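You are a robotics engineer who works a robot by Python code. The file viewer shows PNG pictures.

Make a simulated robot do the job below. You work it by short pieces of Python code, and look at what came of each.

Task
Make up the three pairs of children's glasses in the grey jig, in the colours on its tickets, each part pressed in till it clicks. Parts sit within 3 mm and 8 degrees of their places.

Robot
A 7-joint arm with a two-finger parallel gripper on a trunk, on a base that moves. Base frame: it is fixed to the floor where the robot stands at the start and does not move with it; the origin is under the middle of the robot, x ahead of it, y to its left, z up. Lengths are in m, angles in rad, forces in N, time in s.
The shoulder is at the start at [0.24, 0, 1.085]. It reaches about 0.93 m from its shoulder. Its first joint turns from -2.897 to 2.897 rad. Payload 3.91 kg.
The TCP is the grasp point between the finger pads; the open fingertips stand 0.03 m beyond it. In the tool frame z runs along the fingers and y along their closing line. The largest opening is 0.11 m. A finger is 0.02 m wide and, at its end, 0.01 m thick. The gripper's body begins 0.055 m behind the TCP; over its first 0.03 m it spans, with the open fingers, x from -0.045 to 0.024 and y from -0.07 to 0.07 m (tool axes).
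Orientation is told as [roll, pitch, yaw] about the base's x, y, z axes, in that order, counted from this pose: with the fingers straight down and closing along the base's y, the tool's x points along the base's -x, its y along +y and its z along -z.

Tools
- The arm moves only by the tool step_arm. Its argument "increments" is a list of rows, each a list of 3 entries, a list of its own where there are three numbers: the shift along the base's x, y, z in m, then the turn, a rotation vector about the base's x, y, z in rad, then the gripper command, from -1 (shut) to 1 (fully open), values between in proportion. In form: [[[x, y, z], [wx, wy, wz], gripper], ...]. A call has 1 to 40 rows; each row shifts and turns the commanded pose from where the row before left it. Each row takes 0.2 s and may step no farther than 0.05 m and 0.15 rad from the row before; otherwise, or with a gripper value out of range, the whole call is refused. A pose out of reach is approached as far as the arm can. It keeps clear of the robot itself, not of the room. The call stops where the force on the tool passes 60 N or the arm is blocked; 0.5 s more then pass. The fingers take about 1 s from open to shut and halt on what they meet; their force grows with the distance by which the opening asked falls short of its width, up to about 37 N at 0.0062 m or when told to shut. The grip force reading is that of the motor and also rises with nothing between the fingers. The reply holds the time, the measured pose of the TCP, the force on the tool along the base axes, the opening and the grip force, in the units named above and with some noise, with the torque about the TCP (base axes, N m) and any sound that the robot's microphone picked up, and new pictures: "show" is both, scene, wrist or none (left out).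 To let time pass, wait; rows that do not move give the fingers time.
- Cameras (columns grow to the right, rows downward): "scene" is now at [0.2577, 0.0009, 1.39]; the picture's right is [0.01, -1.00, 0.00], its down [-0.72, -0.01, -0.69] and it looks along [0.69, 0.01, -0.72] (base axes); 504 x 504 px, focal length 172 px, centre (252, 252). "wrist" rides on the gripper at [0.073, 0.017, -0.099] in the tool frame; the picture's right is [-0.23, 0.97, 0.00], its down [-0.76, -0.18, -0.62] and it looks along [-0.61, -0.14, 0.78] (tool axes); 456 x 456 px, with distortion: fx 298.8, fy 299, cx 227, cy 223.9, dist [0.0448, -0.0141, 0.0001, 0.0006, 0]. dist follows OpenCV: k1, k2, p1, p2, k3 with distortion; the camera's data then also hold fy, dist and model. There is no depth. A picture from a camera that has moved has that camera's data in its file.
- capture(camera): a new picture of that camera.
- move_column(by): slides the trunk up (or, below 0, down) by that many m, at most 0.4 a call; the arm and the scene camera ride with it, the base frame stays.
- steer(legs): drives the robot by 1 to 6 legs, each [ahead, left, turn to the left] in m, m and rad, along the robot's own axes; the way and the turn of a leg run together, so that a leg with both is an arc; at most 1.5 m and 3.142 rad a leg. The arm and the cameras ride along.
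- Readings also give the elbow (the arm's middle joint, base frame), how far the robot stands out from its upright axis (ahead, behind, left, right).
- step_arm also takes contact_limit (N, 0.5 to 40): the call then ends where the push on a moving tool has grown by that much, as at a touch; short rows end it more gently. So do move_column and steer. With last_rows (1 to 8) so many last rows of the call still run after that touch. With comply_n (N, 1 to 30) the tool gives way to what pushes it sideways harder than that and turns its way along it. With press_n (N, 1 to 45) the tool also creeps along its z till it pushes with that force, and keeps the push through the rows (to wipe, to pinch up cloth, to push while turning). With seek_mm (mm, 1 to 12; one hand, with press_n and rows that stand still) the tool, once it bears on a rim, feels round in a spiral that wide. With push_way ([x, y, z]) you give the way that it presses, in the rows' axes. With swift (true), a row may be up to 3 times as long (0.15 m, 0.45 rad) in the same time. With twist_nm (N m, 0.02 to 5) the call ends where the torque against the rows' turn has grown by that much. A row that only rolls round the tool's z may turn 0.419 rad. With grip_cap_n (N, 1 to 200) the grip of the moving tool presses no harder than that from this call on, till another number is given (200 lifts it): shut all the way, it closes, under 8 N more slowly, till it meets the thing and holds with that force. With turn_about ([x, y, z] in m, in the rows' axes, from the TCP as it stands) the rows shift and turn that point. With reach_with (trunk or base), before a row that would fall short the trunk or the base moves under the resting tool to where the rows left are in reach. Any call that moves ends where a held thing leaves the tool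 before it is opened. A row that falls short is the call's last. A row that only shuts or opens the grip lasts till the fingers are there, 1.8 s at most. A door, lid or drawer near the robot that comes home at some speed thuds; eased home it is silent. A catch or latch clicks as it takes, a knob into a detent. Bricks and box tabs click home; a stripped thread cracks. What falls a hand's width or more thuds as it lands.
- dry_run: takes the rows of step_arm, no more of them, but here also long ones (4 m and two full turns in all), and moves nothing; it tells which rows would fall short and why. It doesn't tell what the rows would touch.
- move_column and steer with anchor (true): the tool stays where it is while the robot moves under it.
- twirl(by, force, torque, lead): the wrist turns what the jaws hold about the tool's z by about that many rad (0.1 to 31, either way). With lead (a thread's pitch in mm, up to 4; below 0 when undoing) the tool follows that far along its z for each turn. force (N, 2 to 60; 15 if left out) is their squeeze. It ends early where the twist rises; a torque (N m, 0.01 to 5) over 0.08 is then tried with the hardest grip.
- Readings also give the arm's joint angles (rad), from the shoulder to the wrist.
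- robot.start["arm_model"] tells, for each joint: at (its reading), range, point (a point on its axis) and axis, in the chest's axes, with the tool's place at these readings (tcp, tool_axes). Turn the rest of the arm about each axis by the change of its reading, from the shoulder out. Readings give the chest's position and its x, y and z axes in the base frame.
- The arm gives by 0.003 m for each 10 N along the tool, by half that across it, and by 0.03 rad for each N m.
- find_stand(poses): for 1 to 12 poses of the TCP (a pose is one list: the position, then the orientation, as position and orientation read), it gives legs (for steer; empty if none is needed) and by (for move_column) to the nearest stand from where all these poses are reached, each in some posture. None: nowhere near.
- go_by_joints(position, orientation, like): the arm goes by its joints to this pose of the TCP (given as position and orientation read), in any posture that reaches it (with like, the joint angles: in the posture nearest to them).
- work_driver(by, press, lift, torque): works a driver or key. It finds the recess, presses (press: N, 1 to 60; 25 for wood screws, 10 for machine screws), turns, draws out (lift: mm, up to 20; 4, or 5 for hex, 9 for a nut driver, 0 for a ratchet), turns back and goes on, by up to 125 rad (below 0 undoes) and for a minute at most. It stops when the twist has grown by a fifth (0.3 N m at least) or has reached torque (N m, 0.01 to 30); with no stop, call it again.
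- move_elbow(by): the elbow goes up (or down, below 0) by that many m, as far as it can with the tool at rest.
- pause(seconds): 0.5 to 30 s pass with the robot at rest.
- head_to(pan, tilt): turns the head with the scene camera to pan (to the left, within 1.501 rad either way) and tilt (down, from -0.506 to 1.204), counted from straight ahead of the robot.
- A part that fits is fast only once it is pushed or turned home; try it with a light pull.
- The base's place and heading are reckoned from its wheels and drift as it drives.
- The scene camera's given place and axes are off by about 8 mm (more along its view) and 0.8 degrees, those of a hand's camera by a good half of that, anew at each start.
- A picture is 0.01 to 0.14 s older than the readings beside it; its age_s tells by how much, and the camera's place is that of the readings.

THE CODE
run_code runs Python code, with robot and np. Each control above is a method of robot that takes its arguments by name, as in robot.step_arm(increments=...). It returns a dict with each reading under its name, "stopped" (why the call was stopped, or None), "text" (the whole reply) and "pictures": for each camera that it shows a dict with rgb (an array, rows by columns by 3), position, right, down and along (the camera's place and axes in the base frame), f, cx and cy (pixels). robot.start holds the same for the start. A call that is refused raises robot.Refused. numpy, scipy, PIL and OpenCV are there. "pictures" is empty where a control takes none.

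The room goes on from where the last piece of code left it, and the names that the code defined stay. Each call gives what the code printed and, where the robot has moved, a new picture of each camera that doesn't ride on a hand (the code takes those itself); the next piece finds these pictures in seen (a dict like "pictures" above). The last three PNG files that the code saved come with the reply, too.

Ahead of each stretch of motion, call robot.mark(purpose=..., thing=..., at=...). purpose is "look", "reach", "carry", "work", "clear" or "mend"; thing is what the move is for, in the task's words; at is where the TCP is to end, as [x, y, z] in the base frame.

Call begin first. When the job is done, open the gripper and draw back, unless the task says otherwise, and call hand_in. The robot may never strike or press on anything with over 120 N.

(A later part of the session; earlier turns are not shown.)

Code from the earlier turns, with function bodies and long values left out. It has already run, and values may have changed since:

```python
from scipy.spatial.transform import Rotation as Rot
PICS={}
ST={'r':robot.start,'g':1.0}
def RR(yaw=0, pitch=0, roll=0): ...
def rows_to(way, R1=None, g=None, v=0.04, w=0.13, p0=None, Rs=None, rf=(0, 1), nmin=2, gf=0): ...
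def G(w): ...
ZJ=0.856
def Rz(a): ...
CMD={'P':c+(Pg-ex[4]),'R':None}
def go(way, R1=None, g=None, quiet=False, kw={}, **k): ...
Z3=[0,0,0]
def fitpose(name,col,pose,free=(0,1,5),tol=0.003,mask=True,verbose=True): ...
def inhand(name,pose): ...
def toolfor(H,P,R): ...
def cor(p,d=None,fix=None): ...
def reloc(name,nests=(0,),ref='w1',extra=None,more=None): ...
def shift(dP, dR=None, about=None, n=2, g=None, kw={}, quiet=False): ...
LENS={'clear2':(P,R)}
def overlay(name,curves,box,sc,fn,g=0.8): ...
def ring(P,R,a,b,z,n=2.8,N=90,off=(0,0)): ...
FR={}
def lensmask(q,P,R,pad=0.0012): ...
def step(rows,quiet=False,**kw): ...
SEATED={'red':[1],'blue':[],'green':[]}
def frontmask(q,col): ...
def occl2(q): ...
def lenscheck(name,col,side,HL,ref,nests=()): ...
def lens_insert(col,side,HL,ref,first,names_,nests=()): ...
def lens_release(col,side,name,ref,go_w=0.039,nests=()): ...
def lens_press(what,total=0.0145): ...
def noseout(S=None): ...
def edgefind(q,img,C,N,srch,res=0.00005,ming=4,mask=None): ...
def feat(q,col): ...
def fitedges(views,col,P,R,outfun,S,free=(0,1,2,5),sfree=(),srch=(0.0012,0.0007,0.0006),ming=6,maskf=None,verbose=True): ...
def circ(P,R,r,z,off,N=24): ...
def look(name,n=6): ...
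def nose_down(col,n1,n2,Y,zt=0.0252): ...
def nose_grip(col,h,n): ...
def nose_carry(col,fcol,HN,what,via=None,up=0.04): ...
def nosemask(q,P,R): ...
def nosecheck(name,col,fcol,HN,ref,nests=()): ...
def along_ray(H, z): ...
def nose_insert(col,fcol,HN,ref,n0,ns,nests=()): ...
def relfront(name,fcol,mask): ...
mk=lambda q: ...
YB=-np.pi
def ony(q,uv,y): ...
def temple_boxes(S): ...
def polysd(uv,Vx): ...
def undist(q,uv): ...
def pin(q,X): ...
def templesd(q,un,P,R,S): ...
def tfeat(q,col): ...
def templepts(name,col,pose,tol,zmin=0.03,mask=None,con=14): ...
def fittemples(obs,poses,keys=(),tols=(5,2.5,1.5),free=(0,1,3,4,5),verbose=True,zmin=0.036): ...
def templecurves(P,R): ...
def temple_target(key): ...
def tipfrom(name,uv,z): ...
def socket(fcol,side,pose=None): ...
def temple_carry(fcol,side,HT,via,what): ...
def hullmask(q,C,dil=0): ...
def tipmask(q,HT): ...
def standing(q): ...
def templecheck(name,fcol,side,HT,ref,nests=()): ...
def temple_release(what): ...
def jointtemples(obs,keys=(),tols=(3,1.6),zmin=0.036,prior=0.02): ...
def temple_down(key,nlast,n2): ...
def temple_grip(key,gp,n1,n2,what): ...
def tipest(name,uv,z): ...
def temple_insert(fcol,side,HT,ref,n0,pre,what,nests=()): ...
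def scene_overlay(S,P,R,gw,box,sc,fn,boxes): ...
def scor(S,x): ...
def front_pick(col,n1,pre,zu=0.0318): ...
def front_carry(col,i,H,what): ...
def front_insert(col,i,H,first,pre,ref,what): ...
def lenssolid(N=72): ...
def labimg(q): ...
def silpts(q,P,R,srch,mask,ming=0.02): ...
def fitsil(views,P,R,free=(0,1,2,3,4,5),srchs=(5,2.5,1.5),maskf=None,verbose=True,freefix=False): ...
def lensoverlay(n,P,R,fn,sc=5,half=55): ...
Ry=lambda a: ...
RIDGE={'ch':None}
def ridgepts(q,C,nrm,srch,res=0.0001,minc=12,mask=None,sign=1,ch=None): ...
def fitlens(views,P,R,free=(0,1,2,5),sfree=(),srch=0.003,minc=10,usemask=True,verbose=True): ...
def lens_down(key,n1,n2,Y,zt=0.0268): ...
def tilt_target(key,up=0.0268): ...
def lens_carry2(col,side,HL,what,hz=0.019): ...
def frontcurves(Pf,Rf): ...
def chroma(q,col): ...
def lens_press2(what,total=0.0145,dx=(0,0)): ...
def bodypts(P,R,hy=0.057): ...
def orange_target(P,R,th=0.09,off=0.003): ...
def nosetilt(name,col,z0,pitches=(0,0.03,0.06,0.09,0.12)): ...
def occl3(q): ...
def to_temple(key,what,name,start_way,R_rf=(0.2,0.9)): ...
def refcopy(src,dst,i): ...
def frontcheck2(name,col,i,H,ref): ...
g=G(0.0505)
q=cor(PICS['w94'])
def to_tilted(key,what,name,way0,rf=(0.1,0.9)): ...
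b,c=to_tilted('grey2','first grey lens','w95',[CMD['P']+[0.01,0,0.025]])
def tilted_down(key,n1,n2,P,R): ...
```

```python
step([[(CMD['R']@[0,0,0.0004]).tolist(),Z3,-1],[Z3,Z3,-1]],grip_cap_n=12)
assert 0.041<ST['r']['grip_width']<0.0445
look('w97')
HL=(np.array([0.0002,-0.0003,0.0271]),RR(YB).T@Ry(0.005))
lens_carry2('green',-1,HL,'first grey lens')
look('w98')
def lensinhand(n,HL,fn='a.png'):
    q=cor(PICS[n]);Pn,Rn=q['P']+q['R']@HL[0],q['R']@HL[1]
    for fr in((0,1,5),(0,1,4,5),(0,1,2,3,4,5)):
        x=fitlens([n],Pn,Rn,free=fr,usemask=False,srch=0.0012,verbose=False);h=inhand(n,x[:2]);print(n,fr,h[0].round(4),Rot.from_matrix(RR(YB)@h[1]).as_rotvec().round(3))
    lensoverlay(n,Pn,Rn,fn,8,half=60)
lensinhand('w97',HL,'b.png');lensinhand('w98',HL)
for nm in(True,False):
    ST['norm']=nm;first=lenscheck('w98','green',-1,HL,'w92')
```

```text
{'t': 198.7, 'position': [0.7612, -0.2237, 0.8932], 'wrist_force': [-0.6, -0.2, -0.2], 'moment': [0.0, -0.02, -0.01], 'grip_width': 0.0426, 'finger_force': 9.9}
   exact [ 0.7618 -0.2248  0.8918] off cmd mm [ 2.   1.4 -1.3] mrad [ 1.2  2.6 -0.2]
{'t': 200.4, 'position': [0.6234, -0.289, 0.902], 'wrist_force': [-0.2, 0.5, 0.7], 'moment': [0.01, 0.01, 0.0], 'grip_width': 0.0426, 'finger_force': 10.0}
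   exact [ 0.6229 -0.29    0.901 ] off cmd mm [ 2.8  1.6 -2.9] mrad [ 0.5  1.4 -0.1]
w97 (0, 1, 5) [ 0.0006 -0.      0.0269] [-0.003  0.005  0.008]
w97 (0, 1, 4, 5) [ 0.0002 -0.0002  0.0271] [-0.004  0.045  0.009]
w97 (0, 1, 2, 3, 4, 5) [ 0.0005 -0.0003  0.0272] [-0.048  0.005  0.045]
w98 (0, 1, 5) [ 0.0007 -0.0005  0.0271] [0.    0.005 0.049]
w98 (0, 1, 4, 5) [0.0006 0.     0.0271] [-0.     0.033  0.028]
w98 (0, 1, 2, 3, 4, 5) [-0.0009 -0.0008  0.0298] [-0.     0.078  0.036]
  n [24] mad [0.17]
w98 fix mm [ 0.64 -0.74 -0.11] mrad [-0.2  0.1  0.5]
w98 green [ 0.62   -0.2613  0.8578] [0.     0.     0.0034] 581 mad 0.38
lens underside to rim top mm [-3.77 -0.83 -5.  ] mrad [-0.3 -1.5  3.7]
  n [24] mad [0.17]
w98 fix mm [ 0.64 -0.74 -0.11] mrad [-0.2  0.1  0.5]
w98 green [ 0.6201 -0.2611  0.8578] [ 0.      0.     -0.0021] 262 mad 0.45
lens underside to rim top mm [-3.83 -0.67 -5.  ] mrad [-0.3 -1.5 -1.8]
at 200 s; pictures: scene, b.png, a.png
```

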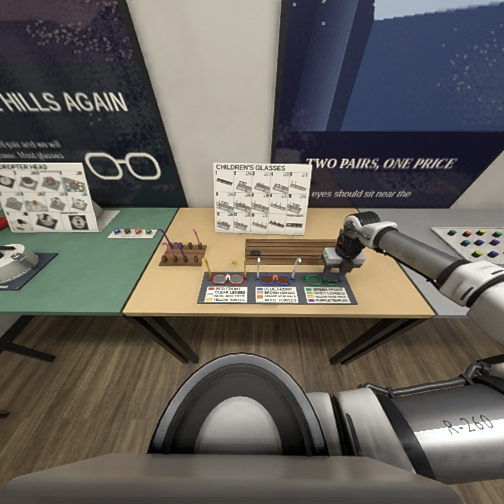

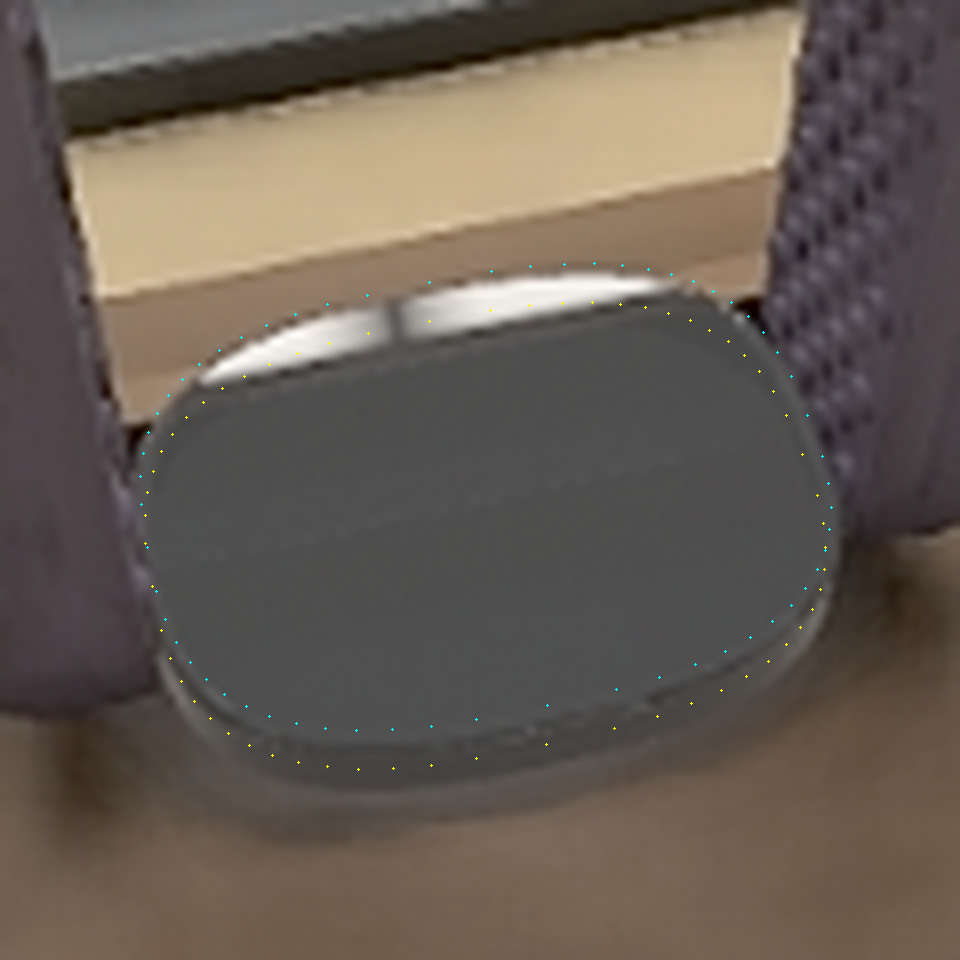

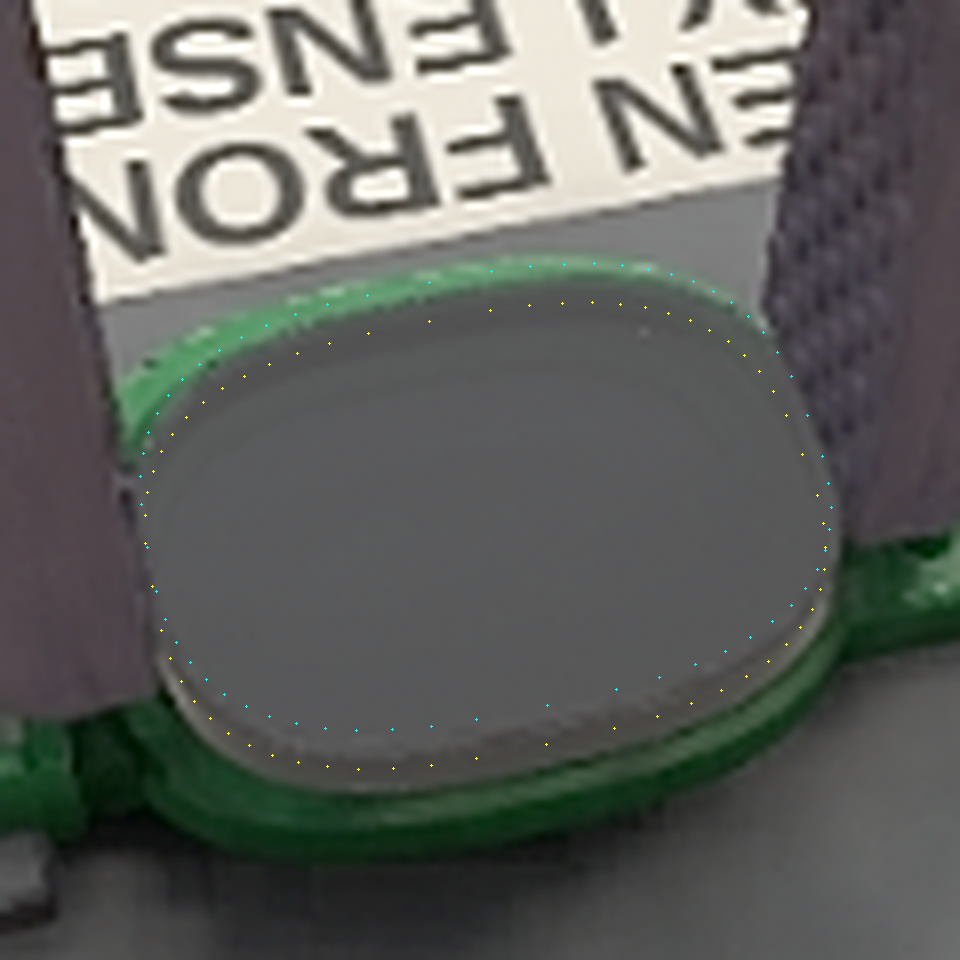

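```python
ST['norm']=True
HL=(np.array([0.0010,-0.0002,0.0271]),RR(YB).T@Ry(0.015)@Rz(0.015))
def lens_align(col,side,HL,ref,n0,n1,hz=0.0046):
    dP,dR,ab=lenscheck(n0,col,side,HL,ref)
    shift([dP[0]*.9,dP[1]*.9,dP[2]+hz],[dR[0]*.5,dR[1]*.6,dR[2]],ab,quiet=True)
    look(n1);dP,dR,ab=lenscheck(n1,col,side,HL,ref);q=cor(PICS[n1]);Pn,Rn=q['P']+q['R']@HL[0],q['R']@HL[1]
    overlay(n1,frontcurves(*ST['front'])+[(ring(Pn,Rn,0.0215,0.0161,0,N=60),(255,255,255))],(140,220,320,350),6.2,'a.png',0.7);return dP,dR,ab
dP,dR,ab=lens_align('green',-1,HL,'w92','w98','w99')
```

```text
n [24] mad [0.17]
w98 fix mm [ 0.64 -0.74 -0.11] mrad [-0.2  0.1  0.5]
w98 green [ 0.62   -0.2613  0.8578] [0.     0.     0.0034] 595 mad 0.37
lens underside to rim top mm [-4.52 -0.73 -5.01] mrad [ -0.3 -11.5 -11.3]
  n [22] mad [0.15]
w99 fix mm [ 1.48 -1.   -0.52] mrad [-0.4 -0.3  0.4]
w99 green [ 0.6199 -0.2613  0.8578] [ 0.      0.     -0.0004] 754 mad 0.57
lens underside to rim top mm [-0.25 -0.   -5.47] mrad [-1.7 -6.  -7. ]
at 201 s; pictures: scene, a.png
```

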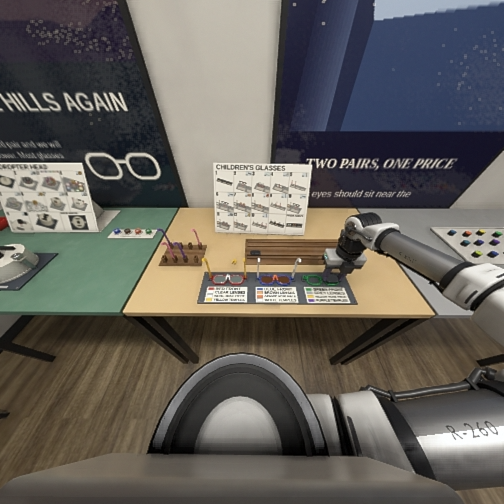

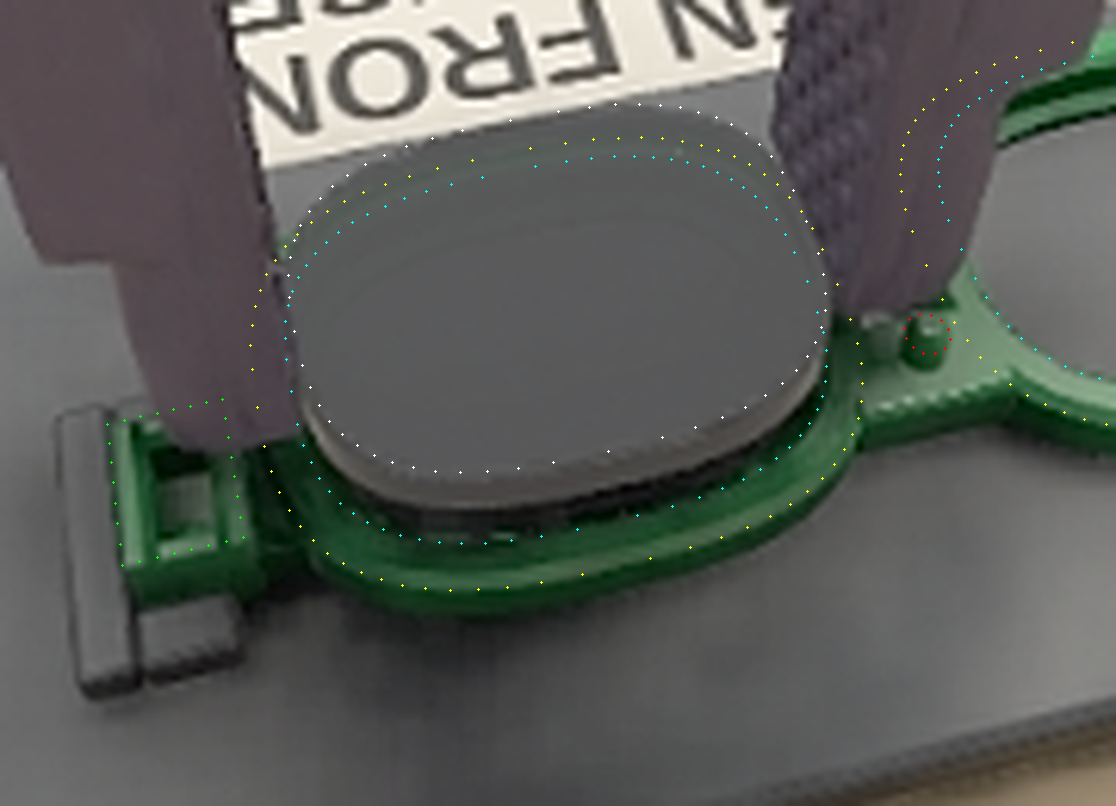

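```python
def lens_lower(col,side,HL,ref,dP,dR,n):
    r=step([[[dP[0]*.7,dP[1]*.7,-0.001],[dR[0]*.3,dR[1]*.3,dR[2]*.5],-1]]+[[[0,0,-0.001],Z3,-1]]*6,contact_limit=2.5)
    look(n);dP,dR,ab=lenscheck(n,col,side,HL,ref);q=cor(PICS[n]);Pn,Rn=q['P']+q['R']@HL[0],q['R']@HL[1];FR[col]=ST['front']
    overlay(n,frontcurves(*ST['front'])+[(ring(Pn,Rn,0.0215,0.0161,0,N=60),(255,255,255))],(140,220,320,350),6.2,'a.png',0.7);return dP
dP=lens_lower('green',-1,HL,'w92',dP,dR,'w100')
```

```text
{'t': 202.8, 'position': [0.6187, -0.2902, 0.9005], 'wrist_force': [-0.1, 0.2, 1.0], 'moment': [0.01, -0.01, 0.0], 'grip_width': 0.0426, 'finger_force': 10.4}
   >> stopped in row 5: the force on the tool changed by as much as was asked; the commanded pose now lies on the row's line, as far along as the tool got
   exact [ 0.6173 -0.2913  0.8994] off cmd mm [1.7 0.9 0. ] mrad [3.1 2.5 6.7]
  n [20] mad [0.15]
w100 fix mm [ 1.66 -0.28 -0.45] mrad [-0.2 -0.2  0. ]
w100 green [ 0.62   -0.2611  0.8578] [0.     0.     0.0013] 692 mad 0.53
lens underside to rim top mm [-0.28  0.24 -3.07] mrad [-2.2 -3.6 -5. ]
at 203 s; pictures: scene, a.png
```

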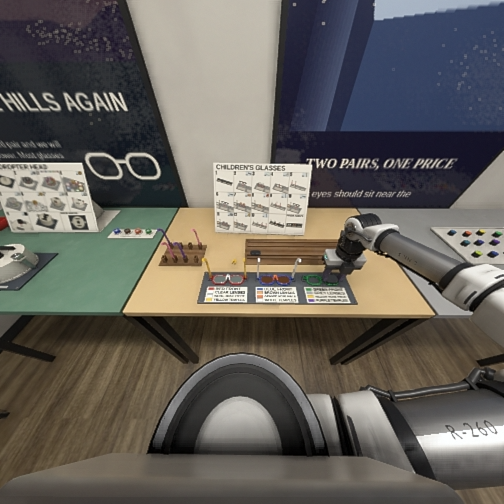

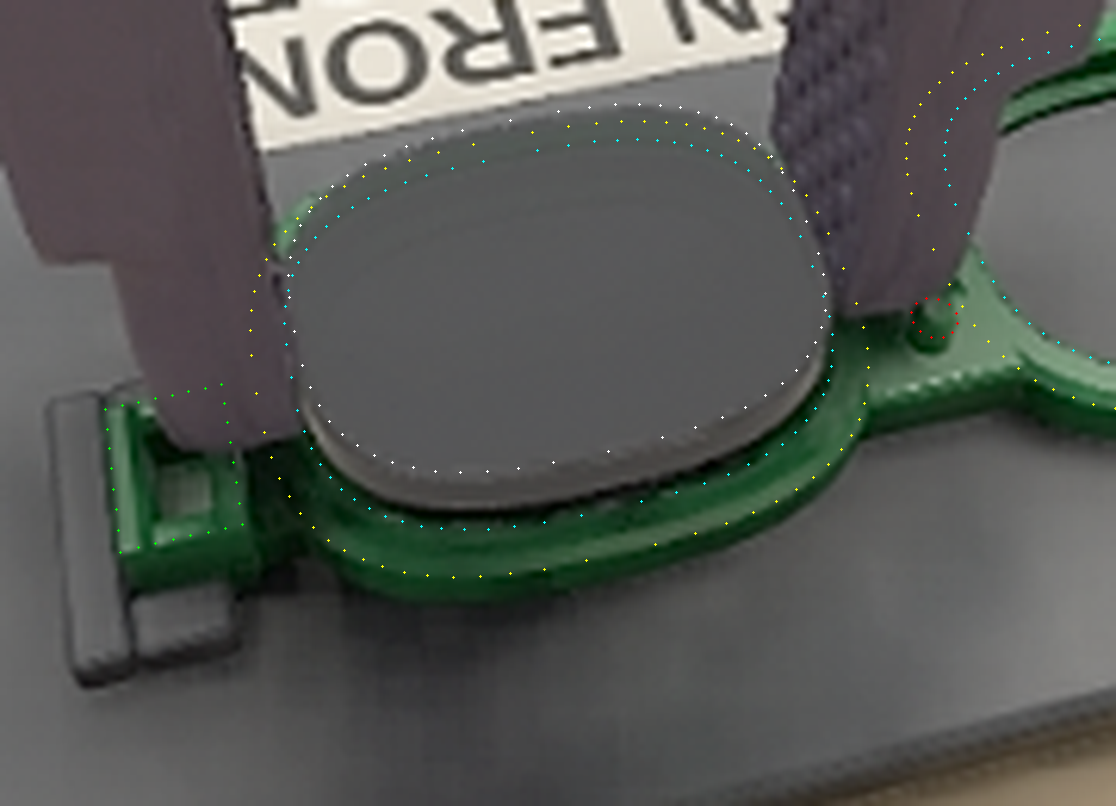

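```python
def lens_drop(col,side,ref,n,dP=None):
    g=G(0.049);rows=[[Z3,Z3,g],[[0,0,0.003],Z3,g]]
    if dP is not None: rows=[[[dP[0],dP[1],0.0001],Z3,-1]]+rows
    step(rows,quiet=True)
    look(n);reloc(n,(),ref=ref);q=cor(PICS[n]);Pf,Rf=FR[col]
    Pf,Rf=fitpose(n,col,FR[col],mask=occl2(q)|lensmask(q,Pf+[0,side*.03,.0086],Rf)|frontmask(q,col),tol=0.002)
    lensoverlay(n,Pf+Rf@[0,side*.03,.0086],Rf,'a.png',9,half=55);print(q['P'].round(4),CMD['P'].round(4),ST['r']['position']);return Pf+Rf@[0,side*.03,0]-q['P']
d=lens_drop('green',-1,'w92','w101');print(d)
```

```text
n [28] mad [0.18]
w101 fix mm [ 1.5  -0.5  -0.15] mrad [-0.2  0.   0.3]
w101 green [ 0.62   -0.2608  0.8578] [0.     0.     0.0004] 786 mad 0.57
[ 0.6181 -0.2904  0.9023] [ 0.6157 -0.2922  0.9024] [0.6166, -0.2894, 0.9036]
[ 0.00191975 -0.00041017 -0.04445639]
at 204 s; pictures: scene, a.png
```

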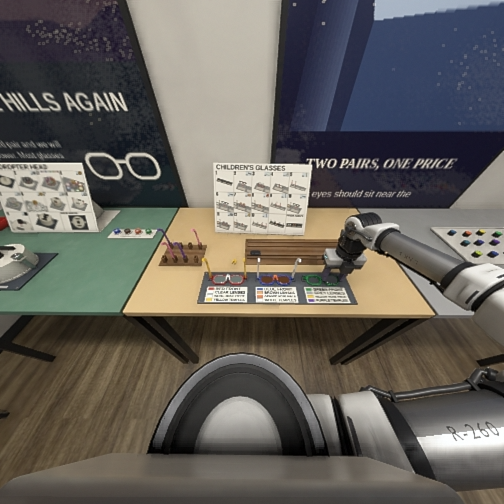

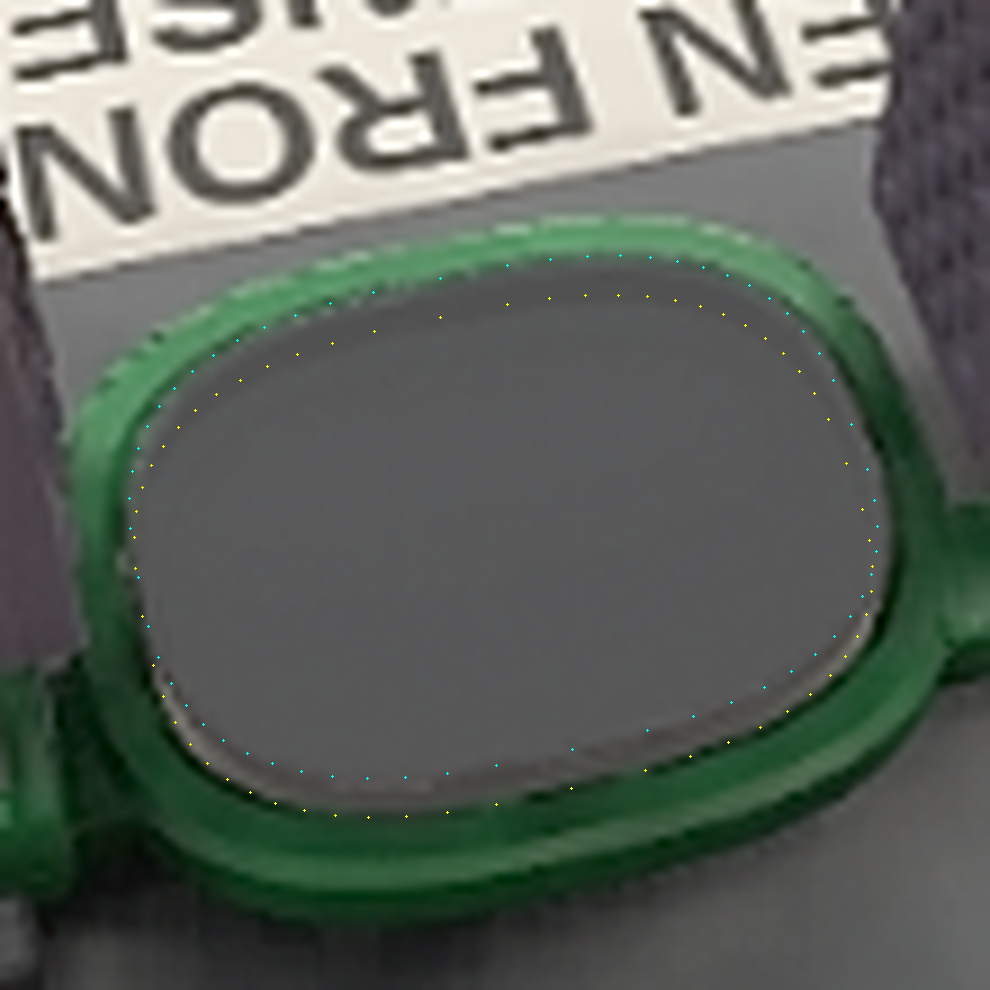

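```python
r=lens_press2('first grey lens',0.0143,(0.002,-0.0003))
```

```text
{'t': 208.2, 'position': [0.6185, -0.2908, 0.8965], 'wrist_force': [-1.5, -2.3, 18.1], 'moment': [-0.04, 0.22, 0.06], 'grip_width': 0.0039, 'finger_force': 0.1}
   >> heard: snap
   exact [ 0.6192 -0.2906  0.8955] off cmd mm [1.5 1.9 7.4] mrad [ 0.8  3.6 -3.8]
at 208 s; pictures: scene
```

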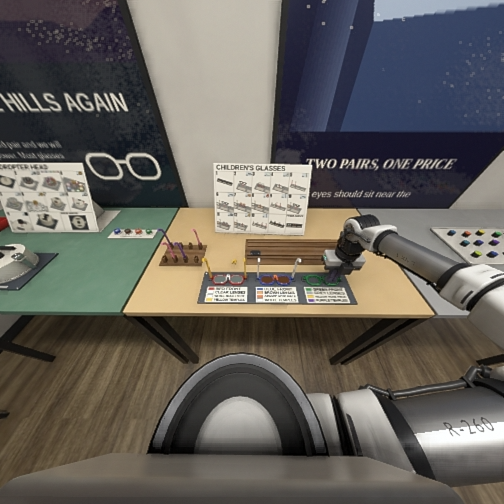

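```python
SEATED['green'].append(-1);c0=CMD['P'].copy()
b,c=to_tilted('grey1','second grey lens','w102',[c0+[0.002,0,0.035],np.array([0.73,-0.235,0.935])],rf=(0.15,0.85))
```

```text
every row is in reach
[[0.619, -0.293, 0.908], [0.645, -0.279, 0.926], [0.679, -0.262, 0.93], [0.712, -0.242, 0.933], [0.734, -0.21, 0.934], [0.744, -0.173, 0.934], [0.753, -0.135, 0.934], [0.761, -0.097, 0.933], [0.77, -0.059, 0.933], [0.777, -0.021, 0.929], [0.771, -0.019, 0.911]]
{'t': 210.7, 'position': [0.7703, -0.0169, 0.9109], 'wrist_force': [-0.2, 0.6, 1.0], 'moment': [0.03, 0.0, -0.03], 'grip_width': 0.0538, 'finger_force': 0.0}
   exact [ 0.7698 -0.0177  0.9099] off cmd mm [-1.3  1.5 -1.4] mrad [-1.9  1.8  3.2]
['w102'] [ 0.7574 -0.0188  0.8682] rpy [-0.007  0.247 -0.041] [74] mad 0.29 {}
[0.002  0.0016 0.0437]
['w102'] [ 0.7558 -0.0186  0.8668] rpy [-0.008  0.274 -0.037] [71] mad 0.35 {}
[0.001  0.0014 0.0456]
at 211 s; pictures: scene, a.png
```

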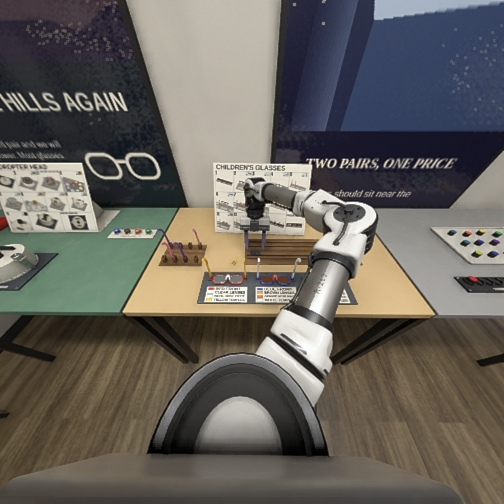

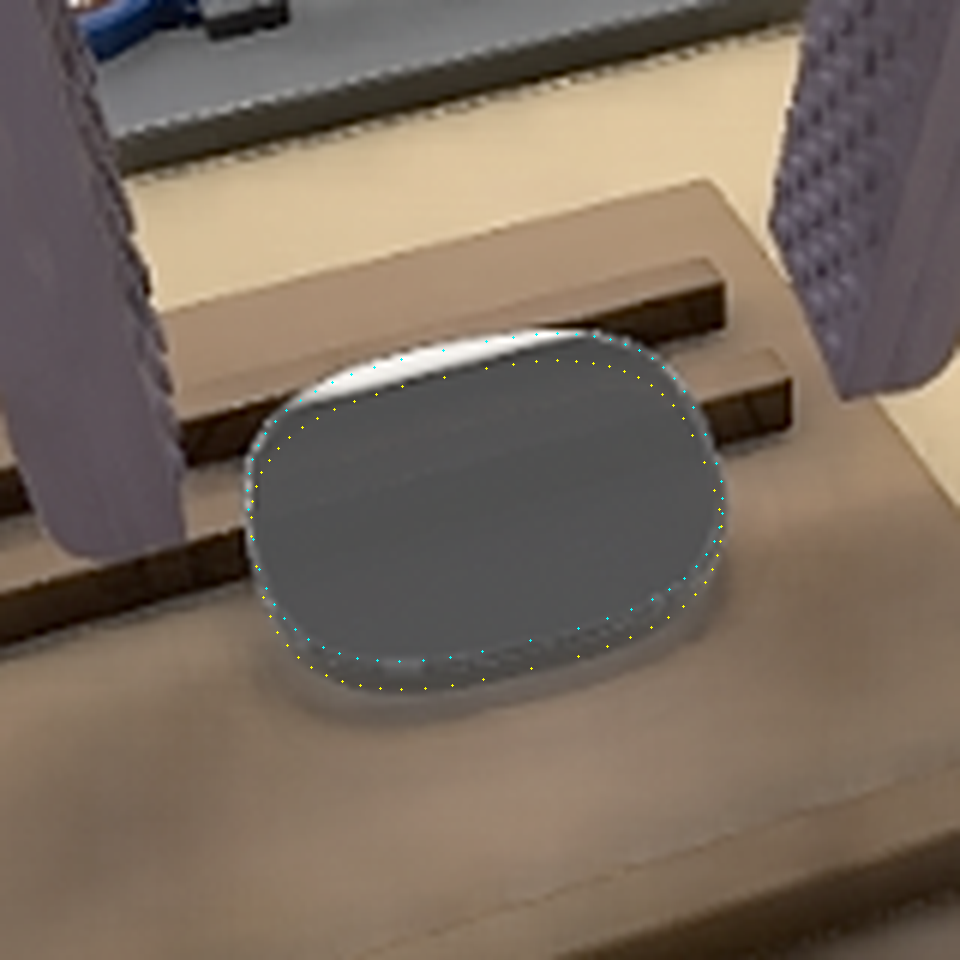

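```python
h,h2=tilted_down('grey1','w102','w103',np.array([0.7554,-0.0187,0.8666]),Ry(0.33)@Rz(-0.05))
```

```text
[ -6.1  -1.7 -17.7] [  6.9 -11.8  10.9]
{'t': 212.0, 'position': [0.7668, -0.0195, 0.8943], 'wrist_force': [0.5, -0.1, 0.0], 'moment': [0.03, 0.02, 0.01], 'grip_width': 0.0508, 'finger_force': 0.0}
   exact [ 0.765  -0.0189  0.8935] off cmd mm [ 0.   2.1 -0.1] mrad [3.6 3.8 1.8]
['w103'] [ 0.753  -0.0186  0.8652] rpy [ 0.005  0.306 -0.065] [64] mad 0.3 {}
[-0.0031  0.0001  0.0311] [ 0.002 -0.027 -0.012]
['w103'] [ 0.7547 -0.019   0.8666] rpy [ 0.002  0.28  -0.057] [67] mad 0.36 {}
[-0.002   0.0004  0.0292] [ 0.001 -0.053 -0.005]
at 212 s; pictures: scene, a.png
```

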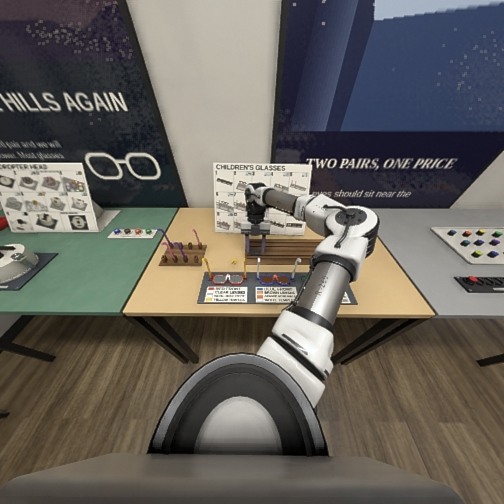

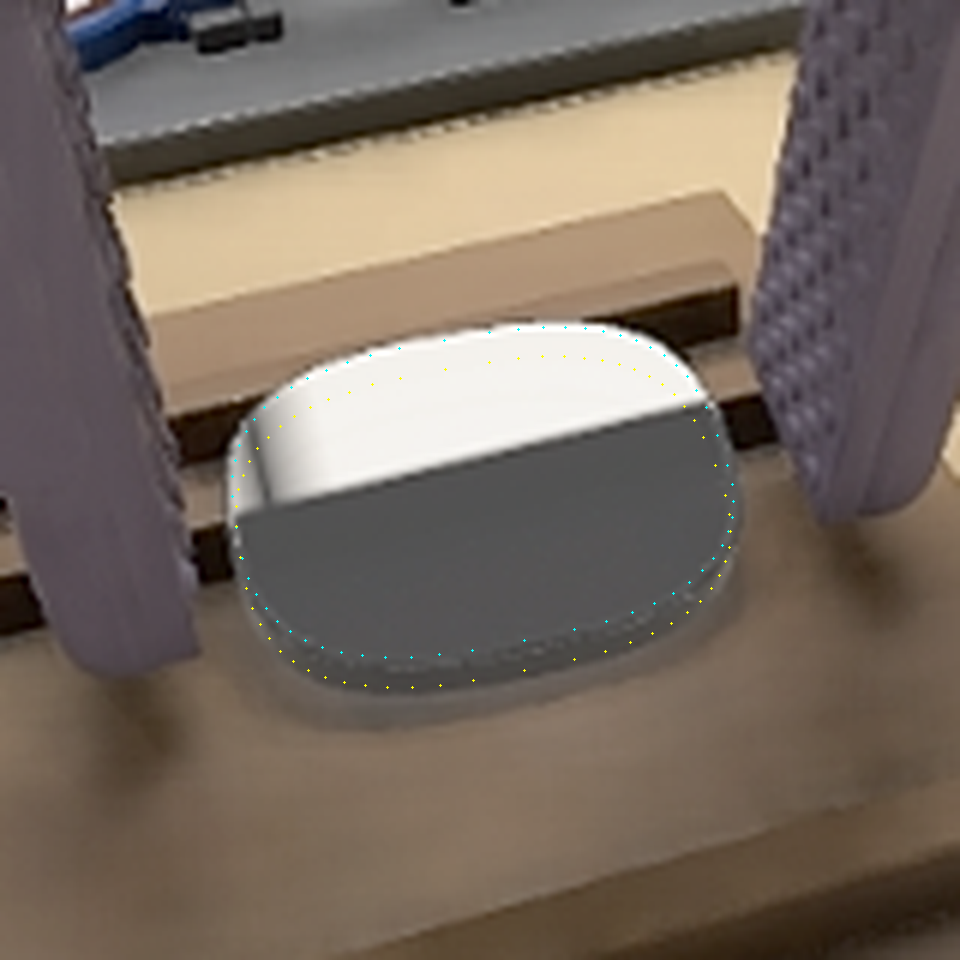

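```python
d=CMD['R']@[-0.0018,0.0002,0.0021]
step([[(d/2).tolist(),Z3,G(0.047)]]*2,contact_limit=4)
look('w104');P,R=LENS['grey1']
for fr in((0,1,2,4,5),(0,1,4,5),(0,1,5)):
    b=fitlens(['w104'],P,R,free=fr,srch=0.002);h=inhand('w104',b[:2]);print(h[0].round(4),Rot.from_matrix(RR(YB)@h[1]).as_rotvec().round(3))
lensoverlay('w104',b[0],b[1],'a.png',6,half=80)
```

```text
{'t': 213.1, 'position': [0.7631, -0.0192, 0.8937], 'wrist_force': [-0.1, 0.5, -0.5], 'moment': [-0.01, -0.04, 0.01], 'grip_width': 0.0468, 'finger_force': 0.0}
   exact [ 0.7639 -0.0198  0.8922] off cmd mm [1.4 1.3 0. ] mrad [4.4 2.9 2.6]
['w104'] [ 0.7546 -0.0187  0.8657] rpy [ 0.002  0.289 -0.056] [60] mad 0.28 {}
[ 0.0001 -0.0003  0.0284] [-0.001 -0.044 -0.005]
['w104'] [ 0.7555 -0.019   0.8666] rpy [-0.     0.274 -0.049] [61] mad 0.26 {}
[ 0.0007 -0.0001  0.0273] [-0.002 -0.059  0.001]
['w104'] [ 0.7565 -0.0191  0.8666] rpy [ 0.005  0.33  -0.065] [54] mad 0.32 {}
[ 0.0016 -0.      0.027 ] [ 0.    -0.002 -0.013]
at 213 s; pictures: scene, a.png
```

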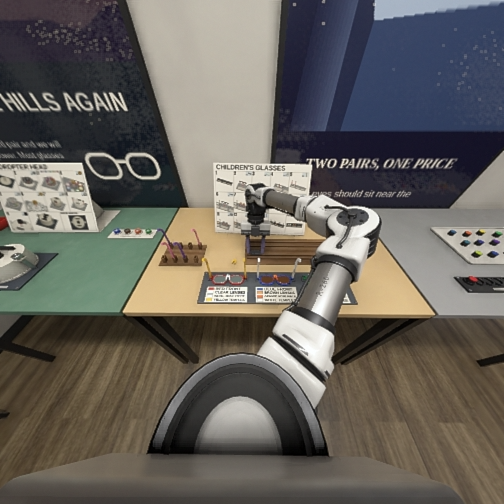

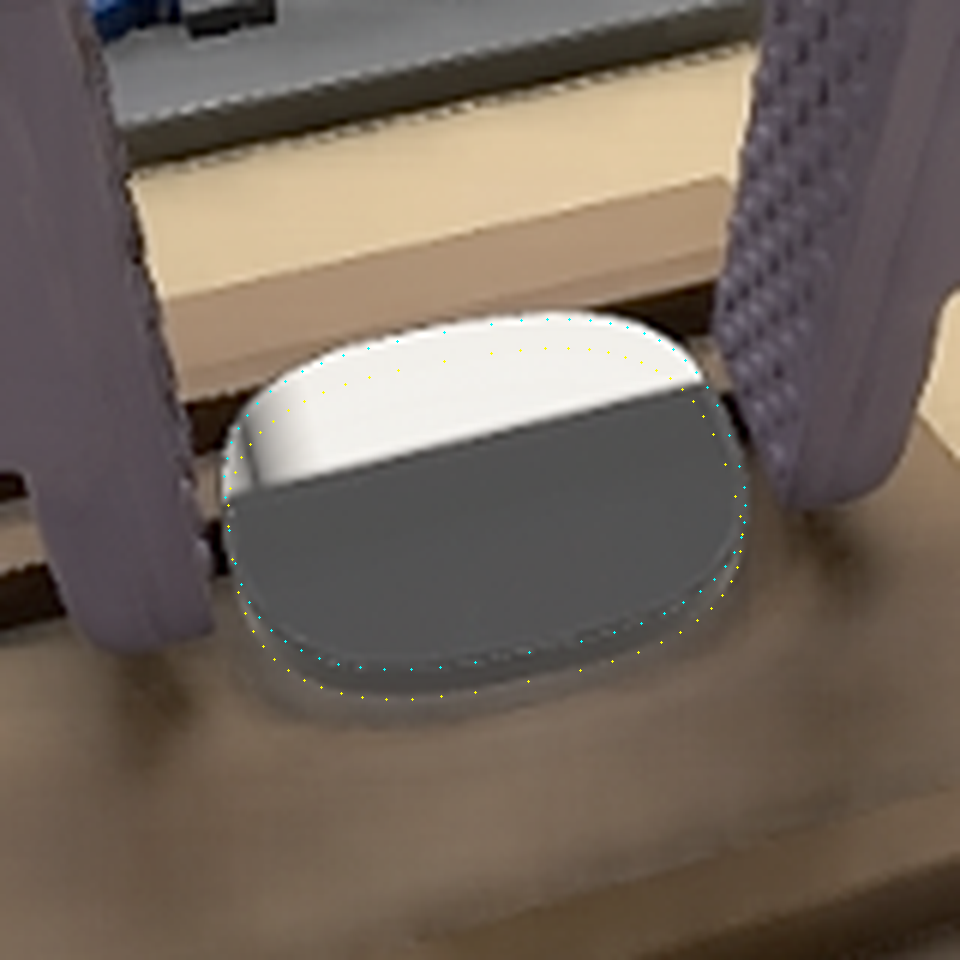

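```python
step([[(CMD['R']@[0,0,0.0008]).tolist(),Z3,-1],[Z3,Z3,-1]],grip_cap_n=12)
assert 0.041<ST['r']['grip_width']<0.0445
look('w105')
HL=(np.array([0.0006,-0.0002,0.0272]),RR(YB).T@Ry(-0.01))
Pf,Rf=FR['green'];seat=Pf+Rf@[0,0.030,0];Pt,Rt=toolfor(HL,np.r_[seat[:2],ZJ+0.020],Rf);Pt=Pt-[0.002,0.001,0]
robot.mark(purpose='carry',thing='second grey lens',at=[round(Pt[0],4),round(Pt[1],4),0.899])
rows=rows_to([CMD['P']+[0.003,0,0.036],np.array([0.718,-0.222,0.93]),Pt+[0.022,-0.002,0.02],Pt],Rt,-1,p0=CMD['P'],Rs=CMD['R'],rf=(0.1,0.8),v=0.035)
print((np.cumsum([r[0] for r in rows],0)+CMD['P']).round(3).tolist());step(rows)
look('w106');lensinhand('w105',HL,'b.png');lensinhand('w106',HL);first=lenscheck('w106','green',1,HL,'w92')
```

```text
{'t': 214.3, 'position': [0.7633, -0.0191, 0.8918], 'wrist_force': [0.1, 0.2, 0.6], 'moment': [0.0, -0.03, 0.02], 'grip_width': 0.0424, 'finger_force': 10.0}
   exact [ 0.7628 -0.02    0.8917] off cmd mm [0.5 1.1 0.3] mrad [3.6 1.8 3.1]
[[0.764, -0.021, 0.908], [0.761, -0.041, 0.928], [0.753, -0.074, 0.928], [0.745, -0.107, 0.929], [0.737, -0.139, 0.929], [0.73, -0.172, 0.929], [0.72, -0.204, 0.93], [0.694, -0.225, 0.928], [0.661, -0.231, 0.926], [0.63, -0.233, 0.916], [0.618, -0.232, 0.905]]
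{'t': 217.0, 'position': [0.6199, -0.2294, 0.9062], 'wrist_force': [0.7, 0.1, 0.4], 'moment': [0.0, 0.0, 0.02], 'grip_width': 0.0424, 'finger_force': 9.5}
   exact [ 0.6196 -0.2295  0.9051] off cmd mm [2.  2.8 0.1] mrad [-4.7  4.6  2.3]
w105 (0, 1, 5) [ 0.0001 -0.0001  0.0274] [ 0.002 -0.01  -0.007]
w105 (0, 1, 4, 5) [ 0.0003 -0.0001  0.0273] [ 0.004  0.007 -0.014]
w105 (0, 1, 2, 3, 4, 5) [-0.0006 -0.0005  0.0288] [ 0.002  0.02  -0.011]
w106 (0, 1, 5) [ 0.0013 -0.0001  0.0272] [ 0.    -0.01  -0.014]
w106 (0, 1, 4, 5) [0.002  0.0001 0.0272] [-0.     0.049  0.   ]
w106 (0, 1, 2, 3, 4, 5) [ 0.0008 -0.      0.0293] [ 0.07   0.081 -0.06 ]
  n [30] mad [0.16]
w106 fix mm [ 0.97 -1.06 -0.03] mrad [-0.4  0.2  0.4]
w106 green [ 0.6199 -0.2605  0.8578] [ 0.      0.     -0.0028] 616 mad 0.56
lens underside to rim top mm [-0.75  0.03 -9.04] mrad [ 5.  -4.8 -6.8]
at 217 s; pictures: scene, b.png, a.png
```

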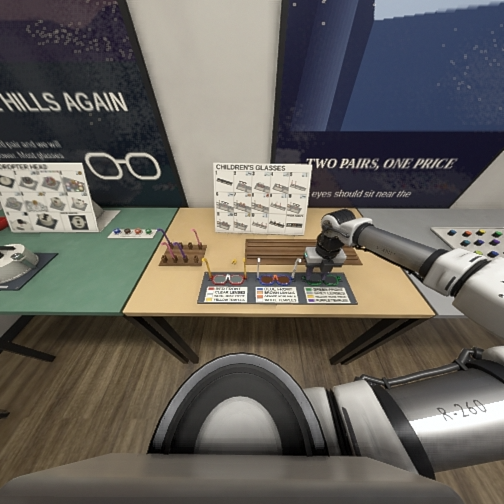

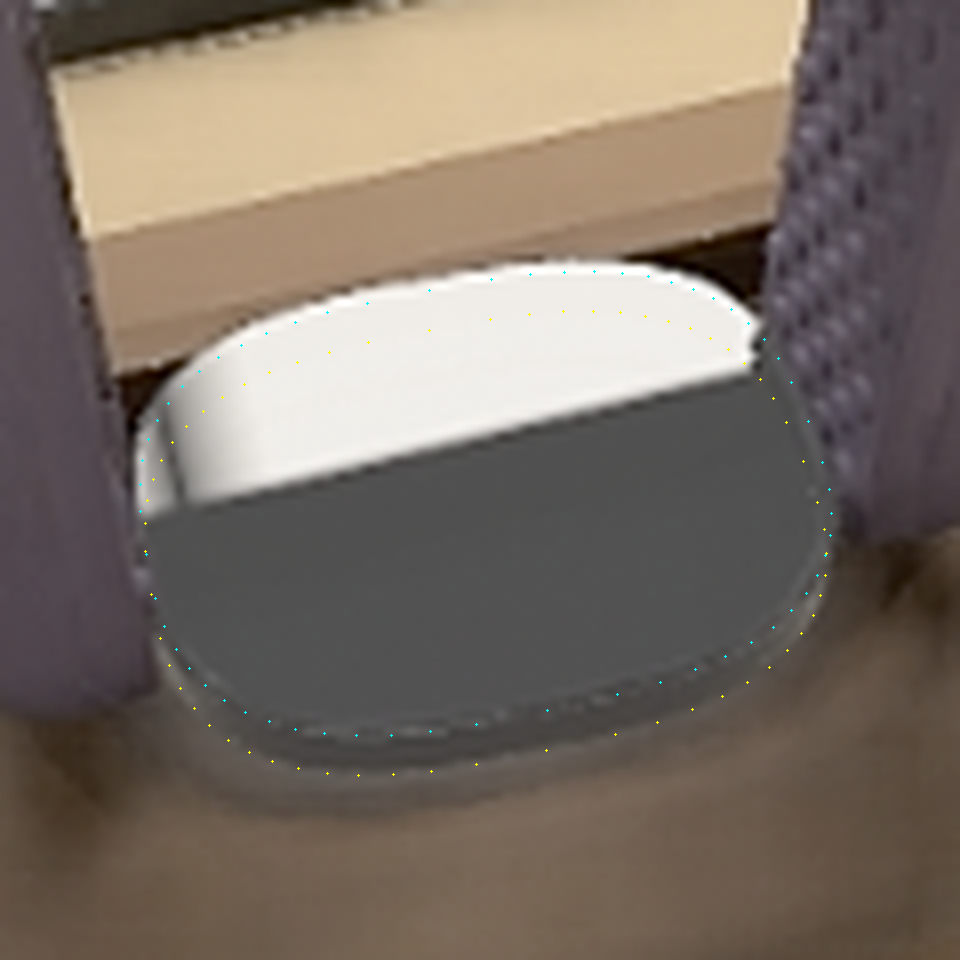

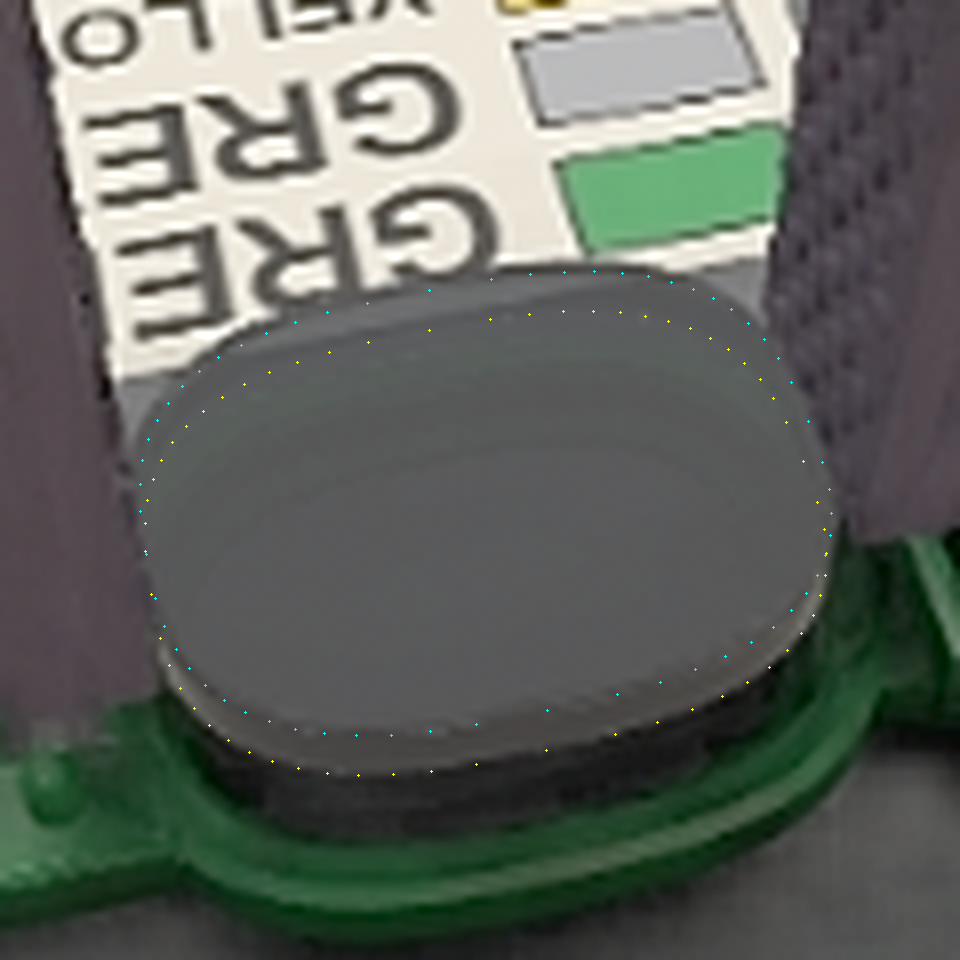

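```python
HL=(np.array([0.0003,-0.0002,0.0273]),RR(YB).T@Rz(-0.01))
dP,dR,ab=lenscheck('w106','green',1,HL,'w92')
r=step([[[dP[0]*.7,dP[1]*.7,-0.002],[0,dR[1]*.3,dR[2]*.5],-1],[[0,0,-0.002],Z3,-1]]+[[[0,0,-0.001],Z3,-1]]*6,contact_limit=2.5)
n='w107';look(n);dP,dR,ab=lenscheck(n,'green',1,HL,'w92');q=cor(PICS[n]);Pn,Rn=q['P']+q['R']@HL[0],q['R']@HL[1];FR['green']=ST['front']
overlay(n,frontcurves(*ST['front'])+[(ring(Pn,Rn,0.0215,0.0161,0,N=60),(255,255,255))],(140,220,320,350),6.2,'a.png',0.7)
```

```text
n [30] mad [0.16]
w106 fix mm [ 0.97 -1.06 -0.03] mrad [-0.4  0.2  0.4]
w106 green [ 0.6199 -0.2605  0.8578] [ 0.      0.     -0.0029] 620 mad 0.55
lens underside to rim top mm [-0.4   0.04 -8.94] mrad [  5.1 -14.8   3.1]
{'t': 218.8, 'position': [0.6195, -0.2303, 0.8995], 'wrist_force': [0.1, 1.4, 1.6], 'moment': [0.0, -0.03, 0.0], 'grip_width': 0.0423, 'finger_force': 9.6}
   >> stopped in row 6: the force on the tool changed by as much as was asked; the commanded pose now lies on the row's line, as far along as the tool got
   exact [ 0.6199 -0.2302  0.899 ] off cmd mm [2.5 2.1 0. ] mrad [-2.9 -0.1  1.1]
  n [36] mad [0.14]
w107 fix mm [ 0.56 -0.78  0.18] mrad [-0.2  0.6  0.5]
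w107 green [ 0.6201 -0.2607  0.8578] [ 0.      0.     -0.0037] 528 mad 0.45
lens underside to rim top mm [-0.29  0.15 -3.1 ] mrad [ 3.2 -6.   1.8]
at 219 s; pictures: scene, a.png
```

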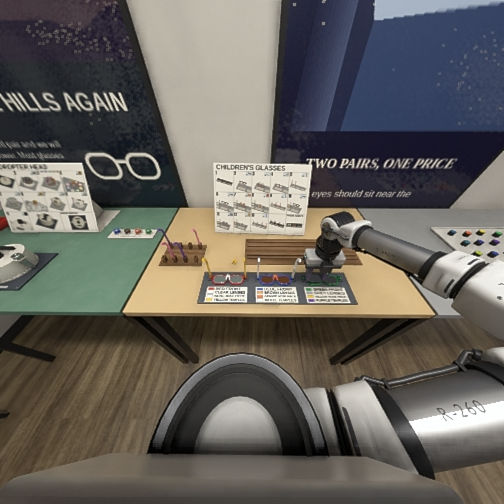

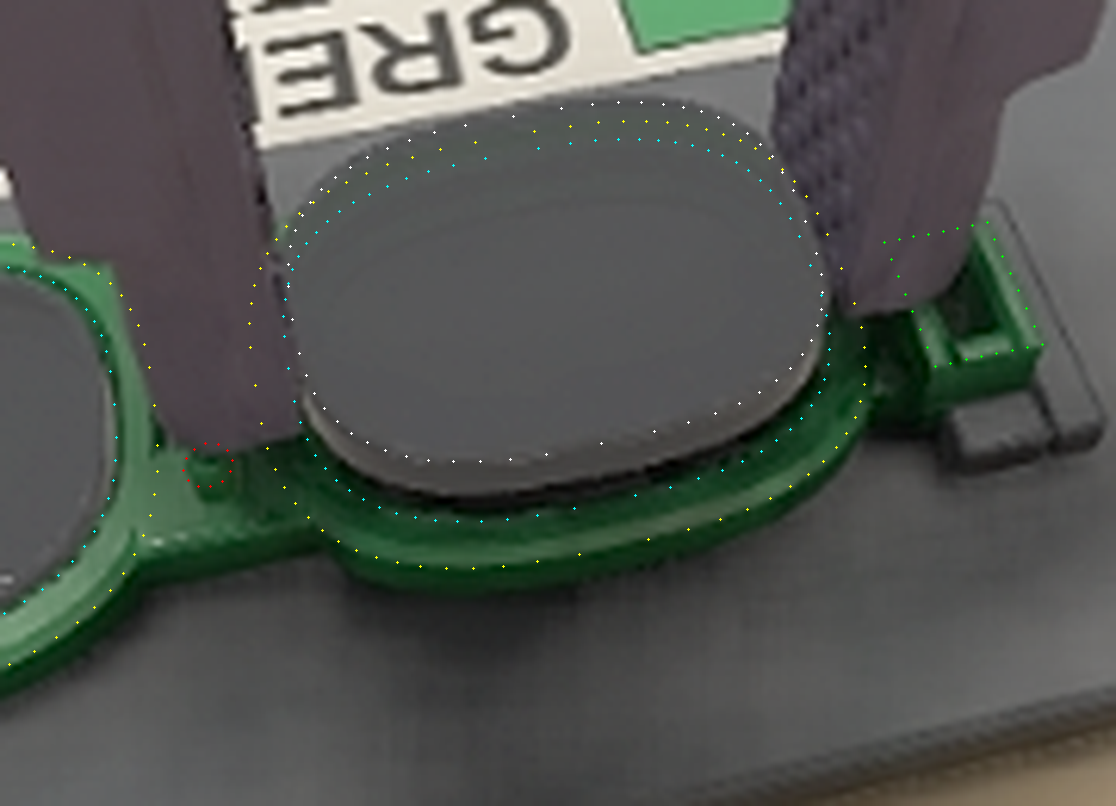

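```python
d=lens_drop('green',1,'w92','w108');print(d)
```

```text
n [] mad []
w108 fix mm [0. 0. 0.] mrad [0. 0. 0.]
w108 green [ 0.6177 -0.2618  0.8578] [ 0.     0.    -0.007] 641 mad 0.43
[ 0.6182 -0.2307  0.9031] [ 0.6173 -0.2323  0.902 ] [0.6188, -0.2298, 0.9027]
[-0.00021    -0.00108277 -0.04531396]
at 220 s; pictures: scene, a.png
```

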